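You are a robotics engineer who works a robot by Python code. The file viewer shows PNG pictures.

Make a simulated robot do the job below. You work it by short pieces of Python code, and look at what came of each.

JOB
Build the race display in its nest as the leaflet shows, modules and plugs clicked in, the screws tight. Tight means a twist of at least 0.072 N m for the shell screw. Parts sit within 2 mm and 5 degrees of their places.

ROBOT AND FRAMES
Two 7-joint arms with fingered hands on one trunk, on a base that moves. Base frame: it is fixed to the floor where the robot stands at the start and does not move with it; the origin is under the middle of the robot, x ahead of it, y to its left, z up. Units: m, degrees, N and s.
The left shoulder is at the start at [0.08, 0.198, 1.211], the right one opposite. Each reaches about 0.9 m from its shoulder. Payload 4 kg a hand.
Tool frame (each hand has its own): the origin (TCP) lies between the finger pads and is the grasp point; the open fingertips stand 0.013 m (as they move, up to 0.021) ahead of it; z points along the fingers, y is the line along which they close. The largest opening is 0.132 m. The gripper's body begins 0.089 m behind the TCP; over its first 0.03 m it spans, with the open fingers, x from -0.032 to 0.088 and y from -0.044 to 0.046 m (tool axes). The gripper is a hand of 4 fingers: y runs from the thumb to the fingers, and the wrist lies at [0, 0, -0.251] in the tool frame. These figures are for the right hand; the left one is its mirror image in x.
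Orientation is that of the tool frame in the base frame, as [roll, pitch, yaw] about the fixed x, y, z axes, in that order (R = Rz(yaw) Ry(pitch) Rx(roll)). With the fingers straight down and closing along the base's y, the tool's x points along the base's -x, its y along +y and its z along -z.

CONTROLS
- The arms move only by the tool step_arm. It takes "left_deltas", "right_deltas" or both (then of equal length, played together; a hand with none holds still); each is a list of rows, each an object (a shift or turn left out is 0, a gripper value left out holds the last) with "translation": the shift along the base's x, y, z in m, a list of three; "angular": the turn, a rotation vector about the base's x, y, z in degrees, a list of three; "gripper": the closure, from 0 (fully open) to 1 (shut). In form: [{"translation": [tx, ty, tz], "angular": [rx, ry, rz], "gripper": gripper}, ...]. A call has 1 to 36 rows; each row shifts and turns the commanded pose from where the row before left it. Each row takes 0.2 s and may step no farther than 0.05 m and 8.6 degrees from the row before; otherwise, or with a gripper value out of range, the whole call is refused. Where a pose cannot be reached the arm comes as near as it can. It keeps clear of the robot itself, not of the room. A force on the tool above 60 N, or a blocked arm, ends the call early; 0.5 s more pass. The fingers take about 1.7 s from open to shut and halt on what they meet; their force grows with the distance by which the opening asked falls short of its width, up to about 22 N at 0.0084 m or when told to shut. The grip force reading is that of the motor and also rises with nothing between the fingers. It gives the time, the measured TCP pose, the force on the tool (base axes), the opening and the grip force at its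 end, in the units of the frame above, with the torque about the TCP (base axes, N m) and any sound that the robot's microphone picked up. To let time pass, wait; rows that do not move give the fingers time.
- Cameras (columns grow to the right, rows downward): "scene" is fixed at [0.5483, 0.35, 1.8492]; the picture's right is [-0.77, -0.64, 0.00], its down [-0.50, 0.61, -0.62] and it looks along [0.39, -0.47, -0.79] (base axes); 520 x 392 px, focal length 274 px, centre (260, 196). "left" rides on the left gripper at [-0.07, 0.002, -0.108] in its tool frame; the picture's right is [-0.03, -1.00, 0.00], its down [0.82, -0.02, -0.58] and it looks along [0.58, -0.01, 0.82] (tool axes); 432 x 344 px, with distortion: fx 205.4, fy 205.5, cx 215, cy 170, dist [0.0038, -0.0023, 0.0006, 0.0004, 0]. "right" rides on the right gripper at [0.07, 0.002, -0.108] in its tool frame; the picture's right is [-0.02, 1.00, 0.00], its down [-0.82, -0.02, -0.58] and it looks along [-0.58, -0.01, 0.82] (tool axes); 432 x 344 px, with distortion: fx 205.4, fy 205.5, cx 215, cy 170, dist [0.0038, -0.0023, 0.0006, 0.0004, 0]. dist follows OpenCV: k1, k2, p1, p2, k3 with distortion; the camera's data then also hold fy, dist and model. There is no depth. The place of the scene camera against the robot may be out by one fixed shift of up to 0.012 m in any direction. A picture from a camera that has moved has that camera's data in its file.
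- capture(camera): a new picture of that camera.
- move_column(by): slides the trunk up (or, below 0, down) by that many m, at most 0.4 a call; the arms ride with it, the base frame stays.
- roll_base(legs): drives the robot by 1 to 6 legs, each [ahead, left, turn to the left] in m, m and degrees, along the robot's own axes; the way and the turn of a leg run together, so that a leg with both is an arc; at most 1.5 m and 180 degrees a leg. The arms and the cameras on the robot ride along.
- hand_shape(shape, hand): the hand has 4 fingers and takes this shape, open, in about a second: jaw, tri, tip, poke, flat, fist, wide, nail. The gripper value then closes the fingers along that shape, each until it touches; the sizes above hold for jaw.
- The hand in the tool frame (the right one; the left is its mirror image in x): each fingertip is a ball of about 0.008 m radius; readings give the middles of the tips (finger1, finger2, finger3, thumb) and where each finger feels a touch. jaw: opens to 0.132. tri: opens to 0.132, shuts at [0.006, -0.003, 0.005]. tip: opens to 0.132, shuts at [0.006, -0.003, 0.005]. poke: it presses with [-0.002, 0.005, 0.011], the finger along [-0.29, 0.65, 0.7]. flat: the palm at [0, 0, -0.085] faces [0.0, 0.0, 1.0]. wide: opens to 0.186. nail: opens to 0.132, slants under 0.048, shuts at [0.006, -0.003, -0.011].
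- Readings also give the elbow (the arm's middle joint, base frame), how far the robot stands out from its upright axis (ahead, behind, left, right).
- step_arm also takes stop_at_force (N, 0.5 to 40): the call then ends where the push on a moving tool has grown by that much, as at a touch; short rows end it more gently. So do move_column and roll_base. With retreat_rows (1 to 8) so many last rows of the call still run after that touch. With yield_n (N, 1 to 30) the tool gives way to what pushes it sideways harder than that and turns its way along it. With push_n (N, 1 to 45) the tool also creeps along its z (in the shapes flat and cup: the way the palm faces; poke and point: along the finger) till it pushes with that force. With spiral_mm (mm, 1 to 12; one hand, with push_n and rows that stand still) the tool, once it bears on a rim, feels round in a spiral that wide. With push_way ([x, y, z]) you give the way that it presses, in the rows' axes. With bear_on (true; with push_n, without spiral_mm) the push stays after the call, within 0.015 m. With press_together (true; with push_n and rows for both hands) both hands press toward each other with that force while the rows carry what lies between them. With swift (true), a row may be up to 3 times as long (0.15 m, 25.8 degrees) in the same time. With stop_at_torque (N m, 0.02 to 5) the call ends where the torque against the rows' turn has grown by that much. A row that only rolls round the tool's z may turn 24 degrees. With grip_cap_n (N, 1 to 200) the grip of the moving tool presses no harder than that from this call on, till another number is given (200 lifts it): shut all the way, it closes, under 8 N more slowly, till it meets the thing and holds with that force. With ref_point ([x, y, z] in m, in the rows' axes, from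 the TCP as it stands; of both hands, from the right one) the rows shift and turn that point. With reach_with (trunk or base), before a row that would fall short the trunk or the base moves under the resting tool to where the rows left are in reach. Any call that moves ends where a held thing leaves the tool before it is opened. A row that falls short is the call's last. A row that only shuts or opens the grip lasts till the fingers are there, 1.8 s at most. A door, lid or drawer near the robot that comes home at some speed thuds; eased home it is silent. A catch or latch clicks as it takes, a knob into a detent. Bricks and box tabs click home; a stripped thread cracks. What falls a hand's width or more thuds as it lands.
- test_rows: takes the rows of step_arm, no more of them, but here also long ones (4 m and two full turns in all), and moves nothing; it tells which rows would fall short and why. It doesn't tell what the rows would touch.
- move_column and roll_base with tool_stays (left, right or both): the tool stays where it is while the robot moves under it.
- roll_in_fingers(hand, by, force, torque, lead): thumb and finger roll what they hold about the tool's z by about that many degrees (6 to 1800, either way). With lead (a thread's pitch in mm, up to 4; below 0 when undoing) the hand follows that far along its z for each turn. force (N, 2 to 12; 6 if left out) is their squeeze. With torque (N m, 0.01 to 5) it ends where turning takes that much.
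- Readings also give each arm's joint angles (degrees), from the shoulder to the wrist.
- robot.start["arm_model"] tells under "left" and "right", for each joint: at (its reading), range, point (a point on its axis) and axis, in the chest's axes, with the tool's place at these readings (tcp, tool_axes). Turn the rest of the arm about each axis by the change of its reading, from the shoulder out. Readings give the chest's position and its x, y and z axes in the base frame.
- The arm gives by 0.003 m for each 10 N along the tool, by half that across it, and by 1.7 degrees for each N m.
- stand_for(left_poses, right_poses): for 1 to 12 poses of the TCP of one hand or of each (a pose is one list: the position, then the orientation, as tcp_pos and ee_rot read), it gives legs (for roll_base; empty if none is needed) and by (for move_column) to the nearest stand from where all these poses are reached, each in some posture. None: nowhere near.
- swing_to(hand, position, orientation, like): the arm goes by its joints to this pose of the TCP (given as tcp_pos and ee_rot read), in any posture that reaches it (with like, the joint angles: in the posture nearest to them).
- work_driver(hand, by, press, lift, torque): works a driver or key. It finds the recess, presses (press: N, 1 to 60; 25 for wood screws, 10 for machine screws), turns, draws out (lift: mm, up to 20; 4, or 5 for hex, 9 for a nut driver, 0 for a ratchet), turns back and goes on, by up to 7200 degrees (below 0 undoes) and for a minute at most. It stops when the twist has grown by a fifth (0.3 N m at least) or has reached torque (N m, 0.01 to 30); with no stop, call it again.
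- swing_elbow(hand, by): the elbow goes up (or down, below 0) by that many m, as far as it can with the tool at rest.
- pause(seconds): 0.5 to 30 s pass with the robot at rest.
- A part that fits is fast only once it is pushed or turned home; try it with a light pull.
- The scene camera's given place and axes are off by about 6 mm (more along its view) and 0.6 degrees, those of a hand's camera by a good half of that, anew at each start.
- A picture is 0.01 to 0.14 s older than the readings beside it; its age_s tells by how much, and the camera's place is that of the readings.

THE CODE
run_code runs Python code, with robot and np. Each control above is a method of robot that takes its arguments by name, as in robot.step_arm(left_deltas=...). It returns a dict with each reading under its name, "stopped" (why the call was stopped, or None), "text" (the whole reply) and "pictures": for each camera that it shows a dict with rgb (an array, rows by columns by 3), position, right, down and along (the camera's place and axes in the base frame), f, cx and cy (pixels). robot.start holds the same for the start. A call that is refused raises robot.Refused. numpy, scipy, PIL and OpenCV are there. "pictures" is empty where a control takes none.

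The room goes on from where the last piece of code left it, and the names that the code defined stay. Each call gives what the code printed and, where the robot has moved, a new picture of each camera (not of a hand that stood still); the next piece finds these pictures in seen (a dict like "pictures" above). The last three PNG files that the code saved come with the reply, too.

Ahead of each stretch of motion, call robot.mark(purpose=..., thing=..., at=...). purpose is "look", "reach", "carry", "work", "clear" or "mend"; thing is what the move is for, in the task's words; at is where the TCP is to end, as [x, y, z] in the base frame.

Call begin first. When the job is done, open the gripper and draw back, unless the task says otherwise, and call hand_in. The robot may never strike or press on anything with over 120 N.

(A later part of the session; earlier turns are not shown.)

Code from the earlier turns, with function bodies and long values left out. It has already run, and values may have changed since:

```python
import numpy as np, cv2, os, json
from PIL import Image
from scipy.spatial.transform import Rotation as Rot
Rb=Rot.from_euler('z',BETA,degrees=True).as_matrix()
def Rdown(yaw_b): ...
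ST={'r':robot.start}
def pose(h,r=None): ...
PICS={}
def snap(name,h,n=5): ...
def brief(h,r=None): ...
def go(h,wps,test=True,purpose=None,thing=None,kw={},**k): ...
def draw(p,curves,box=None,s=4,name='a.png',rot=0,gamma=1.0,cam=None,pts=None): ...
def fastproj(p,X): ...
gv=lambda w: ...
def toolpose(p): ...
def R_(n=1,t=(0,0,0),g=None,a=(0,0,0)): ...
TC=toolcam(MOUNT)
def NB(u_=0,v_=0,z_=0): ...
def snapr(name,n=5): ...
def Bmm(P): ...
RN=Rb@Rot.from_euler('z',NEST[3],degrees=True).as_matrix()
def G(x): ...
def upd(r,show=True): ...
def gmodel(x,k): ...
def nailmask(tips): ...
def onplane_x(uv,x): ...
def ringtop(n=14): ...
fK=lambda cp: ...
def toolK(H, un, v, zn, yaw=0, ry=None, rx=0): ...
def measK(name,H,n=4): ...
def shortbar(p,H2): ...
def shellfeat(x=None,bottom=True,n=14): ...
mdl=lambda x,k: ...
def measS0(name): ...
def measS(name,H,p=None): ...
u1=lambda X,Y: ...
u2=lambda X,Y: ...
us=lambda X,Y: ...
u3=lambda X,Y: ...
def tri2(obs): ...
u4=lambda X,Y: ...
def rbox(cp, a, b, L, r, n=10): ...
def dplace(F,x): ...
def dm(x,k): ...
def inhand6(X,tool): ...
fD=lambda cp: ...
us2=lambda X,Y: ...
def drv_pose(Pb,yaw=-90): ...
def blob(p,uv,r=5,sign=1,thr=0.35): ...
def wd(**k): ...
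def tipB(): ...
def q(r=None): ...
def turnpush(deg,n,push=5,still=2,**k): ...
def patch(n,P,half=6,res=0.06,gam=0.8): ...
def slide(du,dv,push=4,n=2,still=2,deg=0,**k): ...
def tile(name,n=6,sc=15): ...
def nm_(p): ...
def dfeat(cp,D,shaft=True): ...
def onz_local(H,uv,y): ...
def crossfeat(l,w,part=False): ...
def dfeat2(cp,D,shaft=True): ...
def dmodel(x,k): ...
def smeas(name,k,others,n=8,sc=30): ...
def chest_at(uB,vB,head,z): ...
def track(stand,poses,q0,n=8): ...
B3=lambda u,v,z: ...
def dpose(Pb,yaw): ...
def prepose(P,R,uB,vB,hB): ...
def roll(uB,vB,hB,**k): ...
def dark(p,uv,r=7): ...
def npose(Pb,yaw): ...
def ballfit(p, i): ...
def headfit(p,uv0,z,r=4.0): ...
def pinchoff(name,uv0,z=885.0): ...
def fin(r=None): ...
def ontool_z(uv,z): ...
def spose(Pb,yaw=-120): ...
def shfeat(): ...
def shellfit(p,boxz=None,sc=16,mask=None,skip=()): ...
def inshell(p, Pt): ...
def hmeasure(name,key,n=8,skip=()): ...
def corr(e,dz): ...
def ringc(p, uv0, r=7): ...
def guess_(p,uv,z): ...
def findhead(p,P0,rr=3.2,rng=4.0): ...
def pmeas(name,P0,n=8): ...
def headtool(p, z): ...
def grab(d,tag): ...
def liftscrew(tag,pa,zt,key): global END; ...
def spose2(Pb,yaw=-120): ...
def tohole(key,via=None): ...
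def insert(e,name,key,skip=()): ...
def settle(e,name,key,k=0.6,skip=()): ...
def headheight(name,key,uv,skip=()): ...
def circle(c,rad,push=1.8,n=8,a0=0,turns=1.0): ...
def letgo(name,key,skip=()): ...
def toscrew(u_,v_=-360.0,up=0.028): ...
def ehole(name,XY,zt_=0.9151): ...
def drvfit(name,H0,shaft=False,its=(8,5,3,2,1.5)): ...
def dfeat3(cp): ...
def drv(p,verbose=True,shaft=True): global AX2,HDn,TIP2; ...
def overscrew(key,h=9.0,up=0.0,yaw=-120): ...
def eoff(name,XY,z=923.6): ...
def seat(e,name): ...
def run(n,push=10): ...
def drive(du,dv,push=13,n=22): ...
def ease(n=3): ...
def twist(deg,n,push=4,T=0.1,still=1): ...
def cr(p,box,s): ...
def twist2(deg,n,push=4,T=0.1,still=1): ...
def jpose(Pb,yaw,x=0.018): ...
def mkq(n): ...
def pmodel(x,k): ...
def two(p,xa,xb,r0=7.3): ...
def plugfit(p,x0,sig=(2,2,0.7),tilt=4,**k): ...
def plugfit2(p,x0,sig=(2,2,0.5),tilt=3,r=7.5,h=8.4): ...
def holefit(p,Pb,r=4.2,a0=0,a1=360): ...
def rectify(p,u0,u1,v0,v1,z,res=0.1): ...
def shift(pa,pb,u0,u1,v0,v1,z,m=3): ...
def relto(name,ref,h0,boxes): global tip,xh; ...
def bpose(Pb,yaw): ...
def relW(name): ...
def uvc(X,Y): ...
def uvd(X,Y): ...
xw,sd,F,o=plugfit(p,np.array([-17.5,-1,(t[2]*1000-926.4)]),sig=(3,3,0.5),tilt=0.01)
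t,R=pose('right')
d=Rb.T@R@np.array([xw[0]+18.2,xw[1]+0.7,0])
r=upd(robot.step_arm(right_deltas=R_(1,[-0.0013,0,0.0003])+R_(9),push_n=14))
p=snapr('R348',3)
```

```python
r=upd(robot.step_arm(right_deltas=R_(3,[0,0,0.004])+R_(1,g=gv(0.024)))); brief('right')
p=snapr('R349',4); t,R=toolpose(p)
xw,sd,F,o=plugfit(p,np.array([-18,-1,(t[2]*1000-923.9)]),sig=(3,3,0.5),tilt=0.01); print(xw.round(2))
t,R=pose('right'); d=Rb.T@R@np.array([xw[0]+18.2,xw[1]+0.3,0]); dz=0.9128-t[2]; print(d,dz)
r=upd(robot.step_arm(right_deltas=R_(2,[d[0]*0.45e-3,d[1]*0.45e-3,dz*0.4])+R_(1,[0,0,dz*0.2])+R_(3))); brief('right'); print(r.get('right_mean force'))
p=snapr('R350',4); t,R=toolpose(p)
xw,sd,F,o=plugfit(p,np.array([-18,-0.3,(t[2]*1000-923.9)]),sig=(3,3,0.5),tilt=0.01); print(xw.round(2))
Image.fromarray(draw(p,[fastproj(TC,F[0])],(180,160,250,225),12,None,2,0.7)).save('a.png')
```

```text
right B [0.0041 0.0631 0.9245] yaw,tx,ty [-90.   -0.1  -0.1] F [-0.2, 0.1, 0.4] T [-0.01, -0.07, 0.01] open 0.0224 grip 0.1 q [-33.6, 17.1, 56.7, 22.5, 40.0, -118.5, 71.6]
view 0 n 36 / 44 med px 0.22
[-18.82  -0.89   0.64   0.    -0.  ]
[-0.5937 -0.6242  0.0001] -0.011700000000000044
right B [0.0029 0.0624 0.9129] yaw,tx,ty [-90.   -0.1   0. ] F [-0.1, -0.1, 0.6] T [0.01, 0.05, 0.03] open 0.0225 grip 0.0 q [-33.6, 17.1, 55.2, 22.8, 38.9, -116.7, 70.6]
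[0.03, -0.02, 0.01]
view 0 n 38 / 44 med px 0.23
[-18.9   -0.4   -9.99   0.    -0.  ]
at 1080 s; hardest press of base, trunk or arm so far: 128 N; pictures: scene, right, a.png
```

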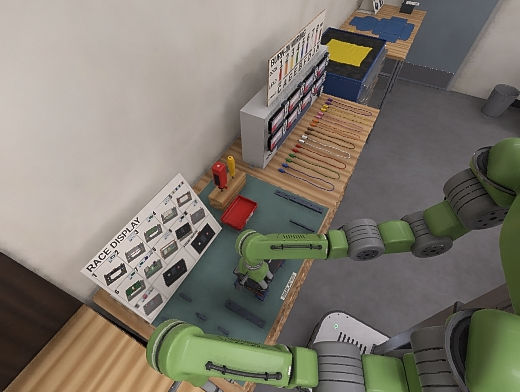

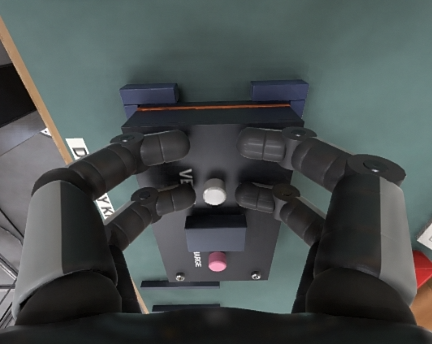

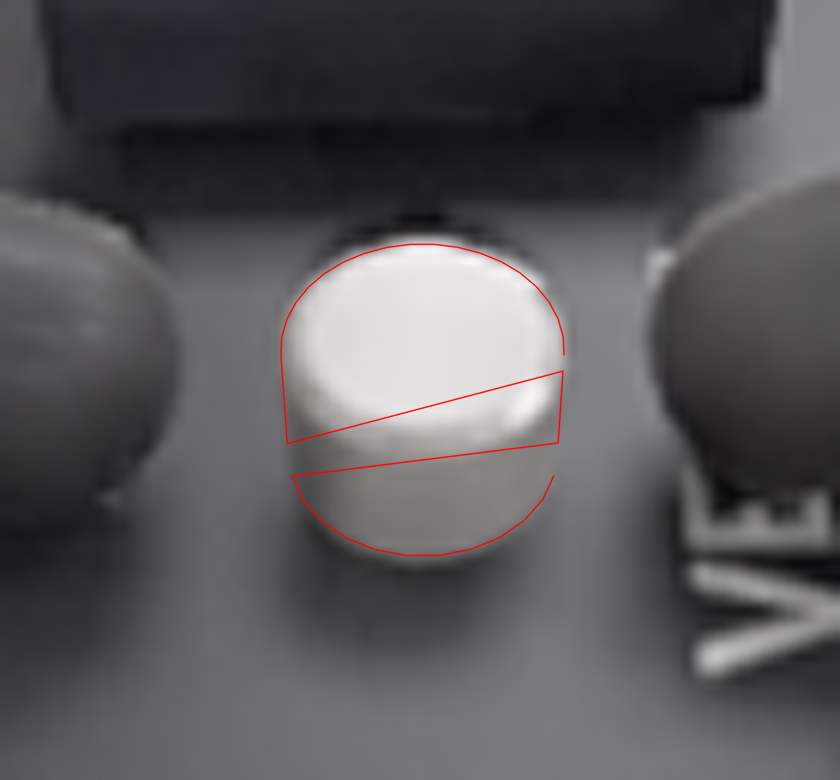

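```python
r=upd(robot.step_arm(right_deltas=R_(1,[0,0,-0.0005],g=1.0)+R_(1,g=1.0)+R_(5),grip_cap_n=2)); brief('right'); print(r.get('right_mean force'),r.get('right_touch'),np.array(r['right_fingertips'])*1000)
p=snapr('R351',3)
for i in range(3):
    r=upd(robot.step_arm(right_deltas=R_(1,[0,0,0.0006])+R_(5))); print(Bmm(pose('right')[0]).round(1),r.get('right_mean force'),r.get('right_touch'))
    if r['right_mean force'][2]<-0.6 or 'pop' in r['text']: break
p=snapr('R352',3)
Image.fromarray(np.hstack([cr(PICS[n],(180,160,250,230),9) for n in ('R351','R352')])).save('a.png')
```

```text
right B [0.0029 0.0631 0.9131] yaw,tx,ty [-90.1  -0.1   0. ] F [0.0, -0.6, 0.5] T [-0.03, 0.05, -0.01] open 0.0007 grip 1.9 q [-33.6, 17.0, 55.3, 22.8, 38.9, -116.6, 70.6]
[-0.51, 0.03, -0.2] [None, [-0.0177, 0.0071, -0.0077], [-0.0183, -0.0058, -0.0039], None] [[ 17.9   2.3 -11. ]
 [-18.2  11.9 -10.3]
 [-17.6 -10.7  -9.8]
 [ 17.9  -6.6 -11. ]]
[  2.9  63.1 913.1] [-0.6, -0.28, 0.12] [None, [-0.0181, 0.0084, -0.008], [-0.0189, -0.0055, -0.0038], None]
[  3.4  62.9 913.5] [-1.61, 0.52, -2.06] [None, [-0.0182, 0.0079, -0.0058], [-0.0189, -0.0076, -0.0036], None]
at 1084 s; hardest press of base, trunk or arm so far: 128 N; pictures: scene, right, a.png
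```

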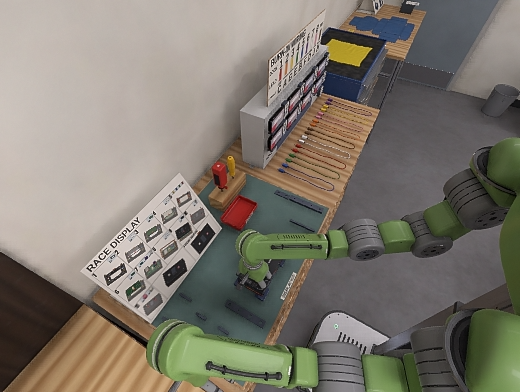

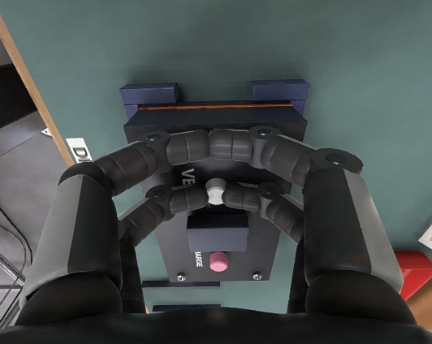

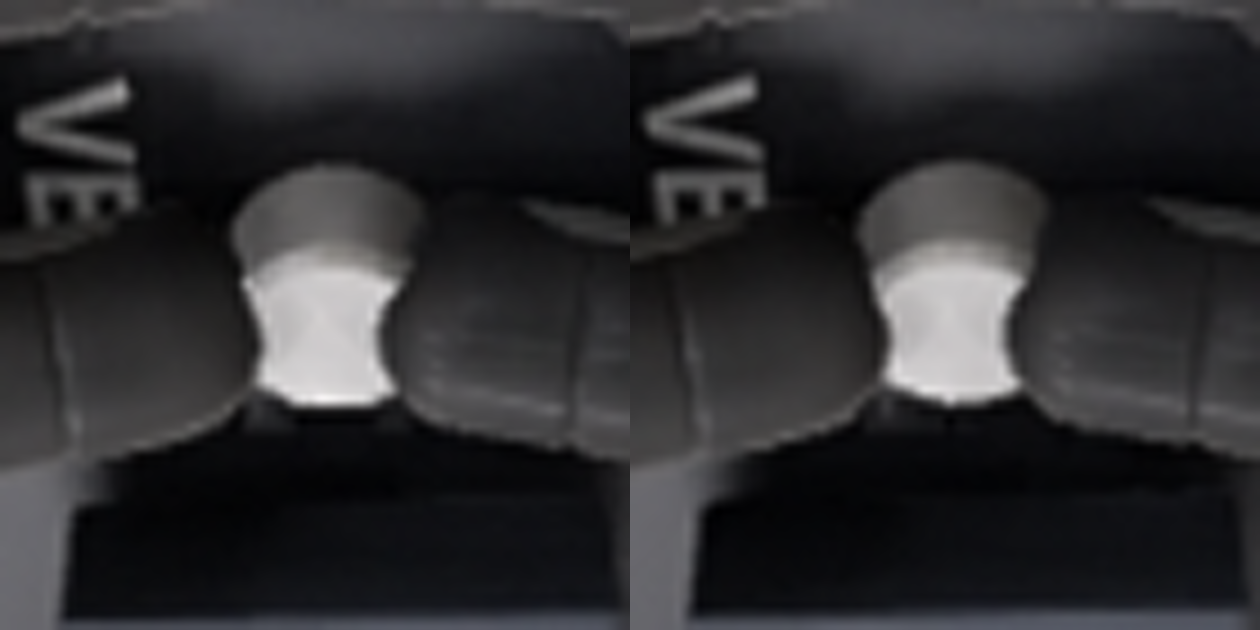

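```python
P=B3(-10,-70,1075); R=Rdown(-90)
robot.mark(purpose='clear',thing='white plug',at=[float(x) for x in P])
r=upd(robot.step_arm(right_deltas=R_(1,[0,0,-0.0004],g=gv(0.026))+R_(1)+R_(1,[0,0,0.008])+R_(1,[0,0,0.018]),grip_cap_n=200)); brief('right')
t,R0_=pose('right')
o=track((-0.5194,-0.0161,-2.1,1.385),[(P,R)],ST['r']['right_joint angles'])
P=B3(10,-60,1030)
go('right',[(t+[0,0,0.035]+0.12*(P-t)*[1,1,0],R,0.5),(P,R,0.0)],vmax=0.15)
p=snapr('R353',6); s=snap('S353','scene',6); l=snap('L353','left',6)
Image.fromarray(cr(p,(100,0,330,230),4.5)).save('a.png')
Image.fromarray(np.hstack([cr(s,(225,232,295,308),9),cr(l,(200,192,270,268),9)])).save('b.png')
```

```text
right B [0.0033 0.0636 0.9389] yaw,tx,ty [-90.   -0.1  -0.1] F [-0.1, -0.4, -0.6] T [-0.02, 0.01, -0.01] open 0.0249 grip 0.0 q [-33.6, 16.9, 59.3, 21.6, 41.1, -120.6, 72.8]
   [ -10.  -70. 1075.] err 0.0 q [ -21.   -3.   92.   22.   57. -144.   76.] rule -0.003 dist 0.463
right B [ 0.009  -0.0618  1.0306] yaw,tx,ty [-90.    0.   -0.1] F [0.6, 0.0, 0.1] T [-0.03, 0.0, 0.02] open 0.1312 grip 0.0 q [-20.6, 4.1, 84.7, 20.8, 54.6, -140.9, 73.1]
  > right joints allow a turn about the tool's z of: [100.0, -260.0]
  > hardest press of base, trunk or arm so far: 128 N
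  > stops so far: 3
at 1088 s; hardest press of base, trunk or arm so far: 128 N; pictures: scene, right, a.png, b.png
```

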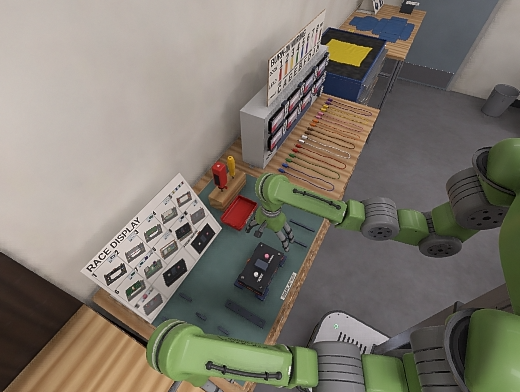

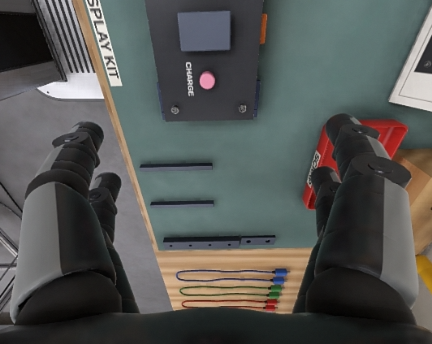

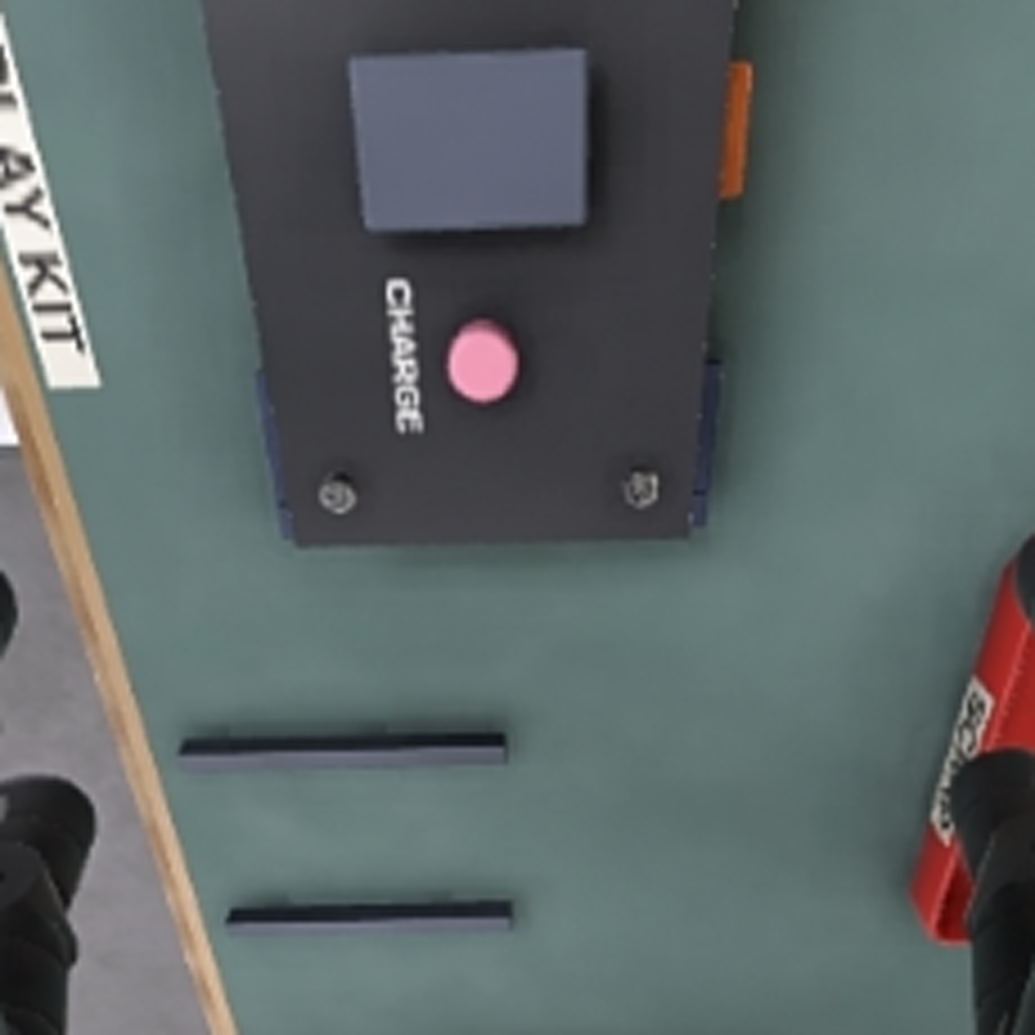

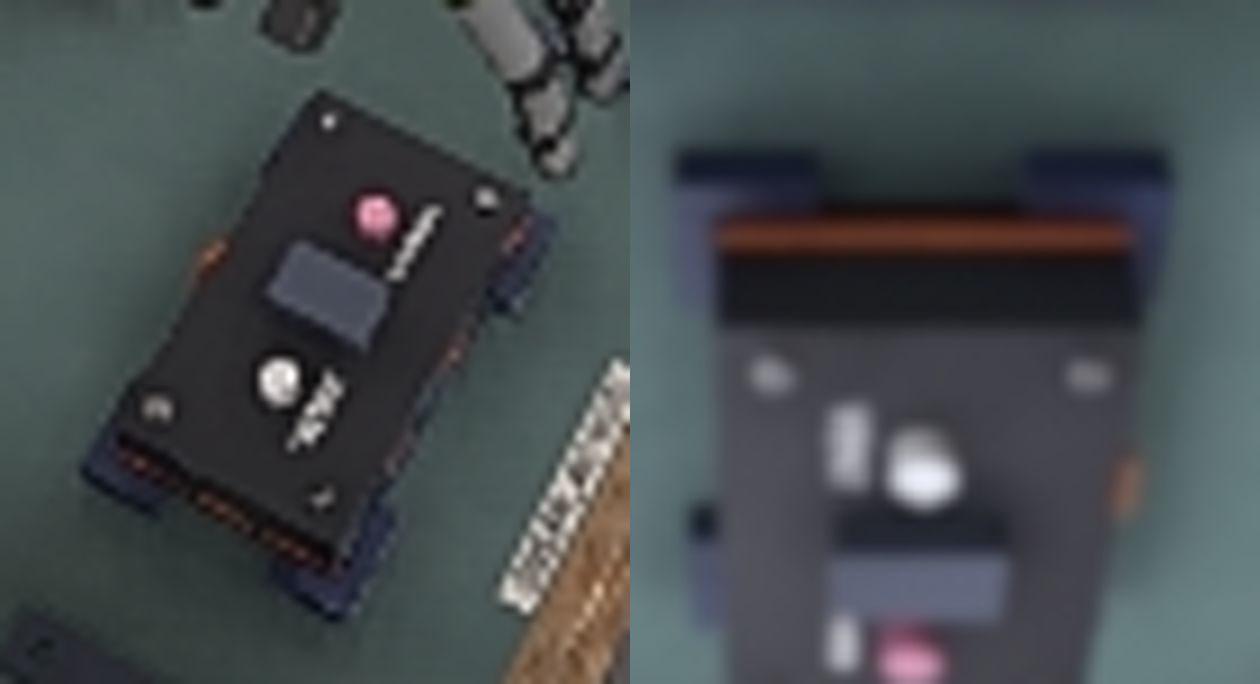

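```python
p=PICS['R353']; p2=dict(p)
c,M,o=shellfit(p,mask=p['mask'],skip=('NR','NL','FR','FL',(0,-40),(0,40)))
print('shell in nest frame',(RN.T@(p['shell'][0]-NB(0,0,0))*1000).round(2),Rot.from_matrix(RN.T@p['shell'][1]).as_rotvec(degrees=True).round(2))
s0=robot.start['pictures']['scene']; s=PICS['S353']
Image.fromarray(np.vstack([np.hstack([cr(s0,(70,0,400,392),2),cr(s,(70,0,400,392),2)])])).save('a.png')
Image.fromarray(np.hstack([cr(s0,(195,145,275,235),8),cr(s,(195,145,275,235),8)])).save('b.png')
print(ST['r']['text'])
```

```text
shell fit [ 0.74 -1.47 -0.49 -0.08 -0.08 -0.17] sd [0.67 0.75 0.51 0.31 0.31 0.19] n 65
shell in nest frame [ 0.18 -1.36 37.09] [-0.1  -0.06 -0.17]
time: 1087.8
left_tcp_pos: [0.7152, 0.383, 1.0839]
left_ee_rot: [179.8, 0.3, -81.2]
left_contact_force: [-0.6, -0.5, 0.9]
left_wrist_torque: [0.01, -0.01, 0.05]
left_opening: 0.1318
left_grip_force: 0.1
left_shape: jaw
left_fingertips: [[-0.0179, 0.074, 0.0052], [0.0183, 0.0741, 0.0048], [0.0185, -0.0741, 0.0052], [-0.0176, -0.0735, 0.005]]
left_joint angles: [26.3, -2.6, 95.5, 24.6, 107.6, 161.6, -98.6]
left_elbow: [0.4792, 0.2171, 1.2254]
right_tcp_pos: [0.8307, -0.0289, 1.0306]
right_ee_rot: [179.9, 0.0, 101.1]
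right_contact_force: [0.6, 0.0, 0.1]
right_wrist_torque: [-0.03, 0.0, 0.02]
right_opening: 0.1312
right_grip_force: 0.0
right_shape: nail
right_fingertips: [[0.0181, 0.0742, 0.0047], [-0.0183, 0.074, 0.0052], [-0.0183, -0.0742, 0.0053], [0.0176, -0.0738, 0.0062]]
right_joint angles: [-20.6, 4.1, 84.7, 20.8, 54.6, -140.9, 73.1]
right_elbow: [0.5699, -0.1766, 1.2197]
right joints allow a turn about the tool's z of: [100.0, -260.0]
trunk travel left (down, up): [-0.762, 0.078]
robot x, y, heading: [0.3034, -0.0858, 9.0]
stands out: [0.617, 0.275, 0.492, 0.284]
chest position: [0.303, -0.0827, 1.3507]
chest axes: [[0.9877, 0.1561, -0.0025], [-0.1561, 0.9877, -0.0009], [0.0023, 0.0013, 1.0]]
hardest press of base, trunk or arm so far: 128 N
stops so far: 3
at 1088 s; hardest press of base, trunk or arm so far: 128 N; pictures: a.png, b.png
```

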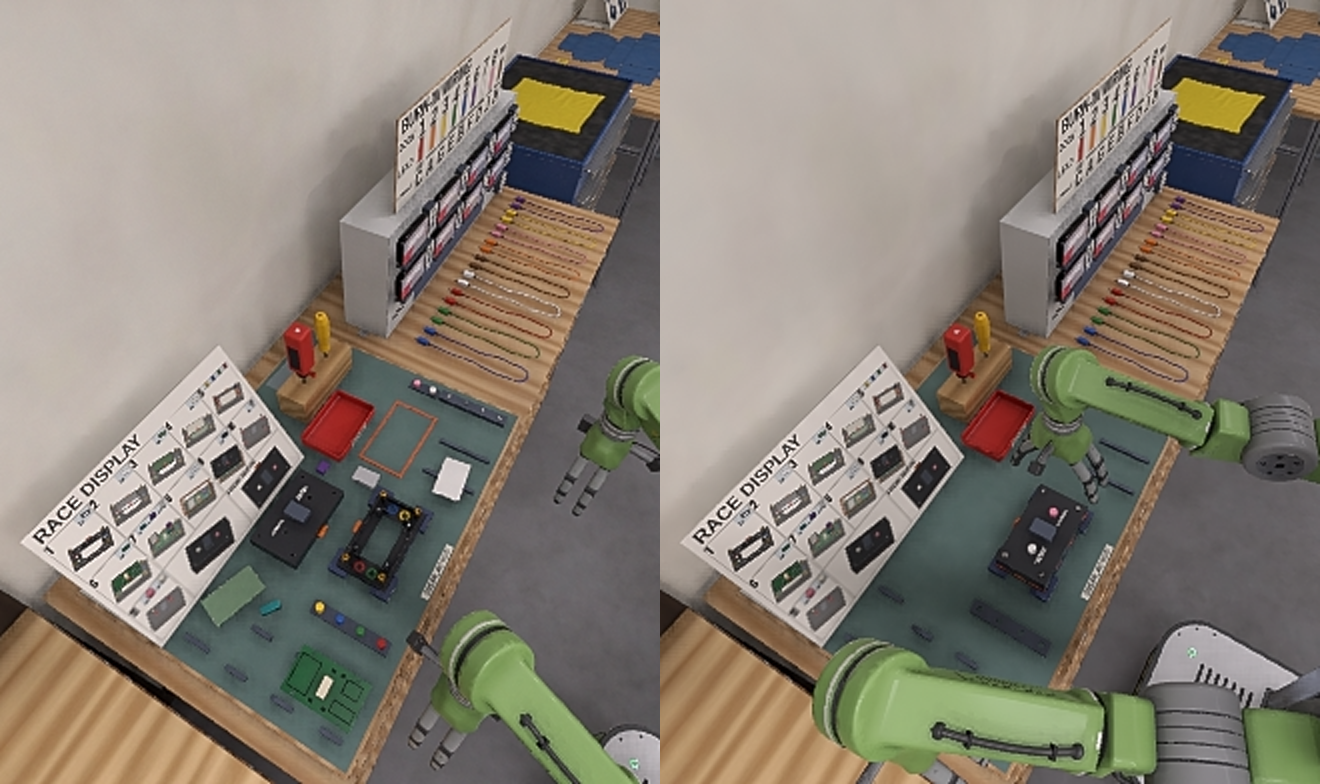

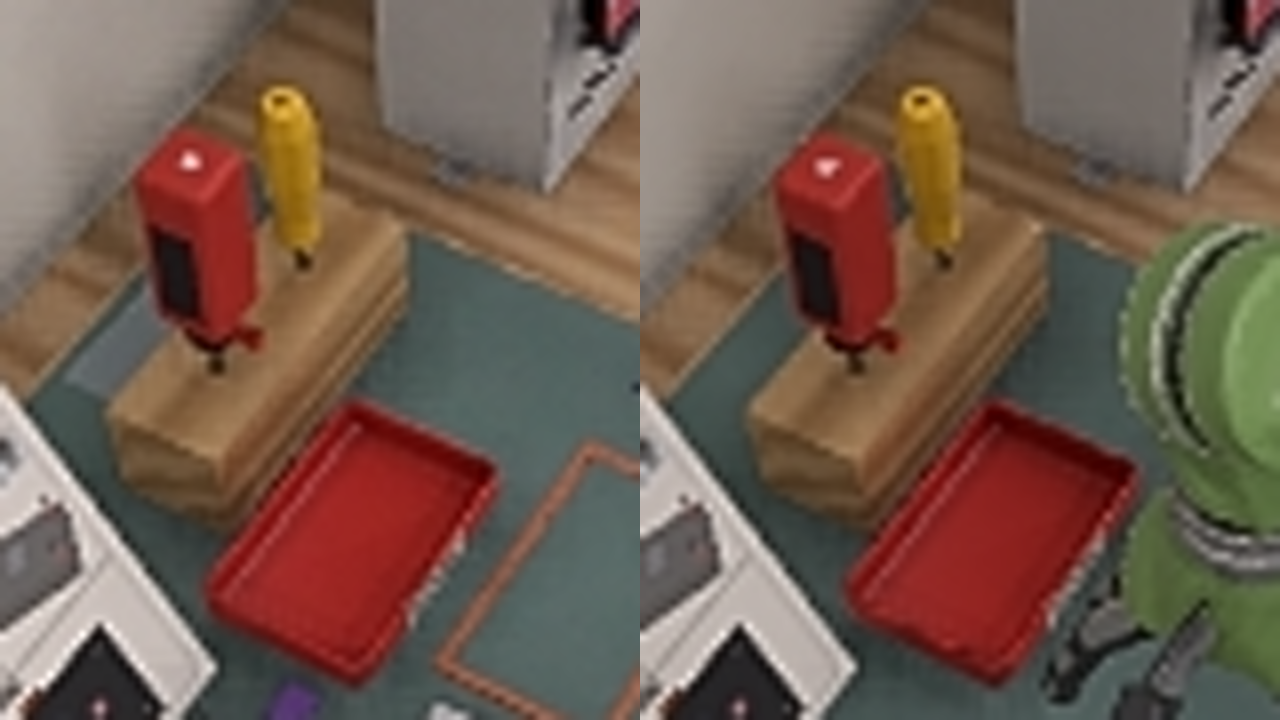

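```python
P=B3(25,-210,1050)
go('right',[(P,Rdown(-90),0.0)],purpose='clear',thing='race display',vmax=0.15)
r=upd(robot.pause(seconds=1.0)); print(r['stopped'],[l for l in r['text'].split('\n') if 'sound' in l or 'heard' in l.lower()])
s=snap('S354','scene',6); l=snap('L354','left',6)
Image.fromarray(np.hstack([cr(s,(225,232,295,308),9),cr(l,(195,195,275,271),9)])).save('a.png')
```

```text
right B [ 0.025  -0.2094  1.0497] yaw,tx,ty [-90.   -0.1  -0.1] F [0.0, 0.0, 0.3] T [-0.02, -0.05, -0.01] open 0.1319 grip 0.0 q [-2.7, 2.7, 88.0, 21.9, 59.5, -147.2, 60.0]
  > right joints allow a turn about the tool's z of: [120.0, -240.0]
  > hardest press of base, trunk or arm so far: 128 N
  > stops so far: 3
None []
at 1091 s; hardest press of base, trunk or arm so far: 128 N; pictures: scene, right, a.png
```

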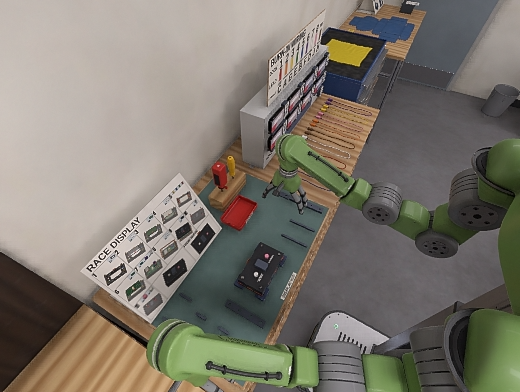

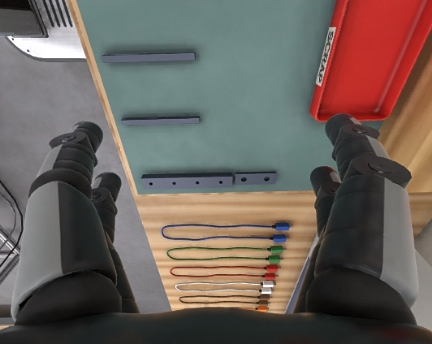

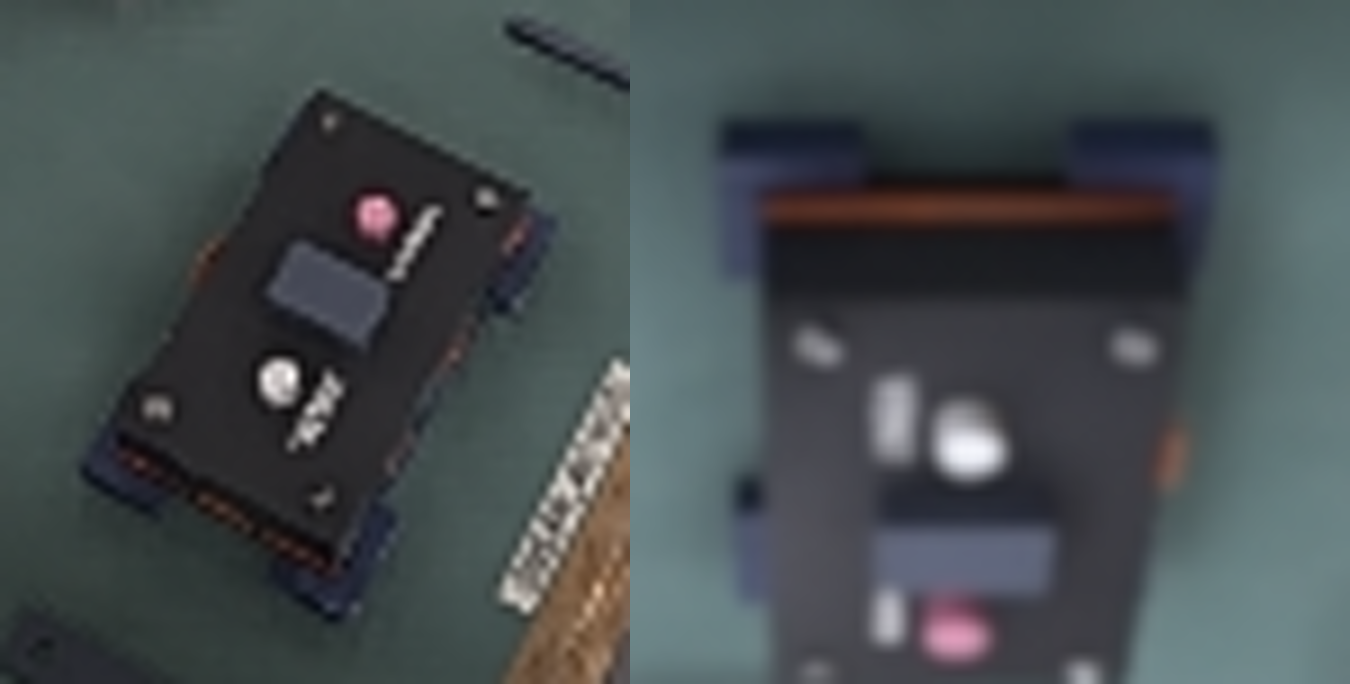

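Request:
hand_in()

```text
Handed in.
```

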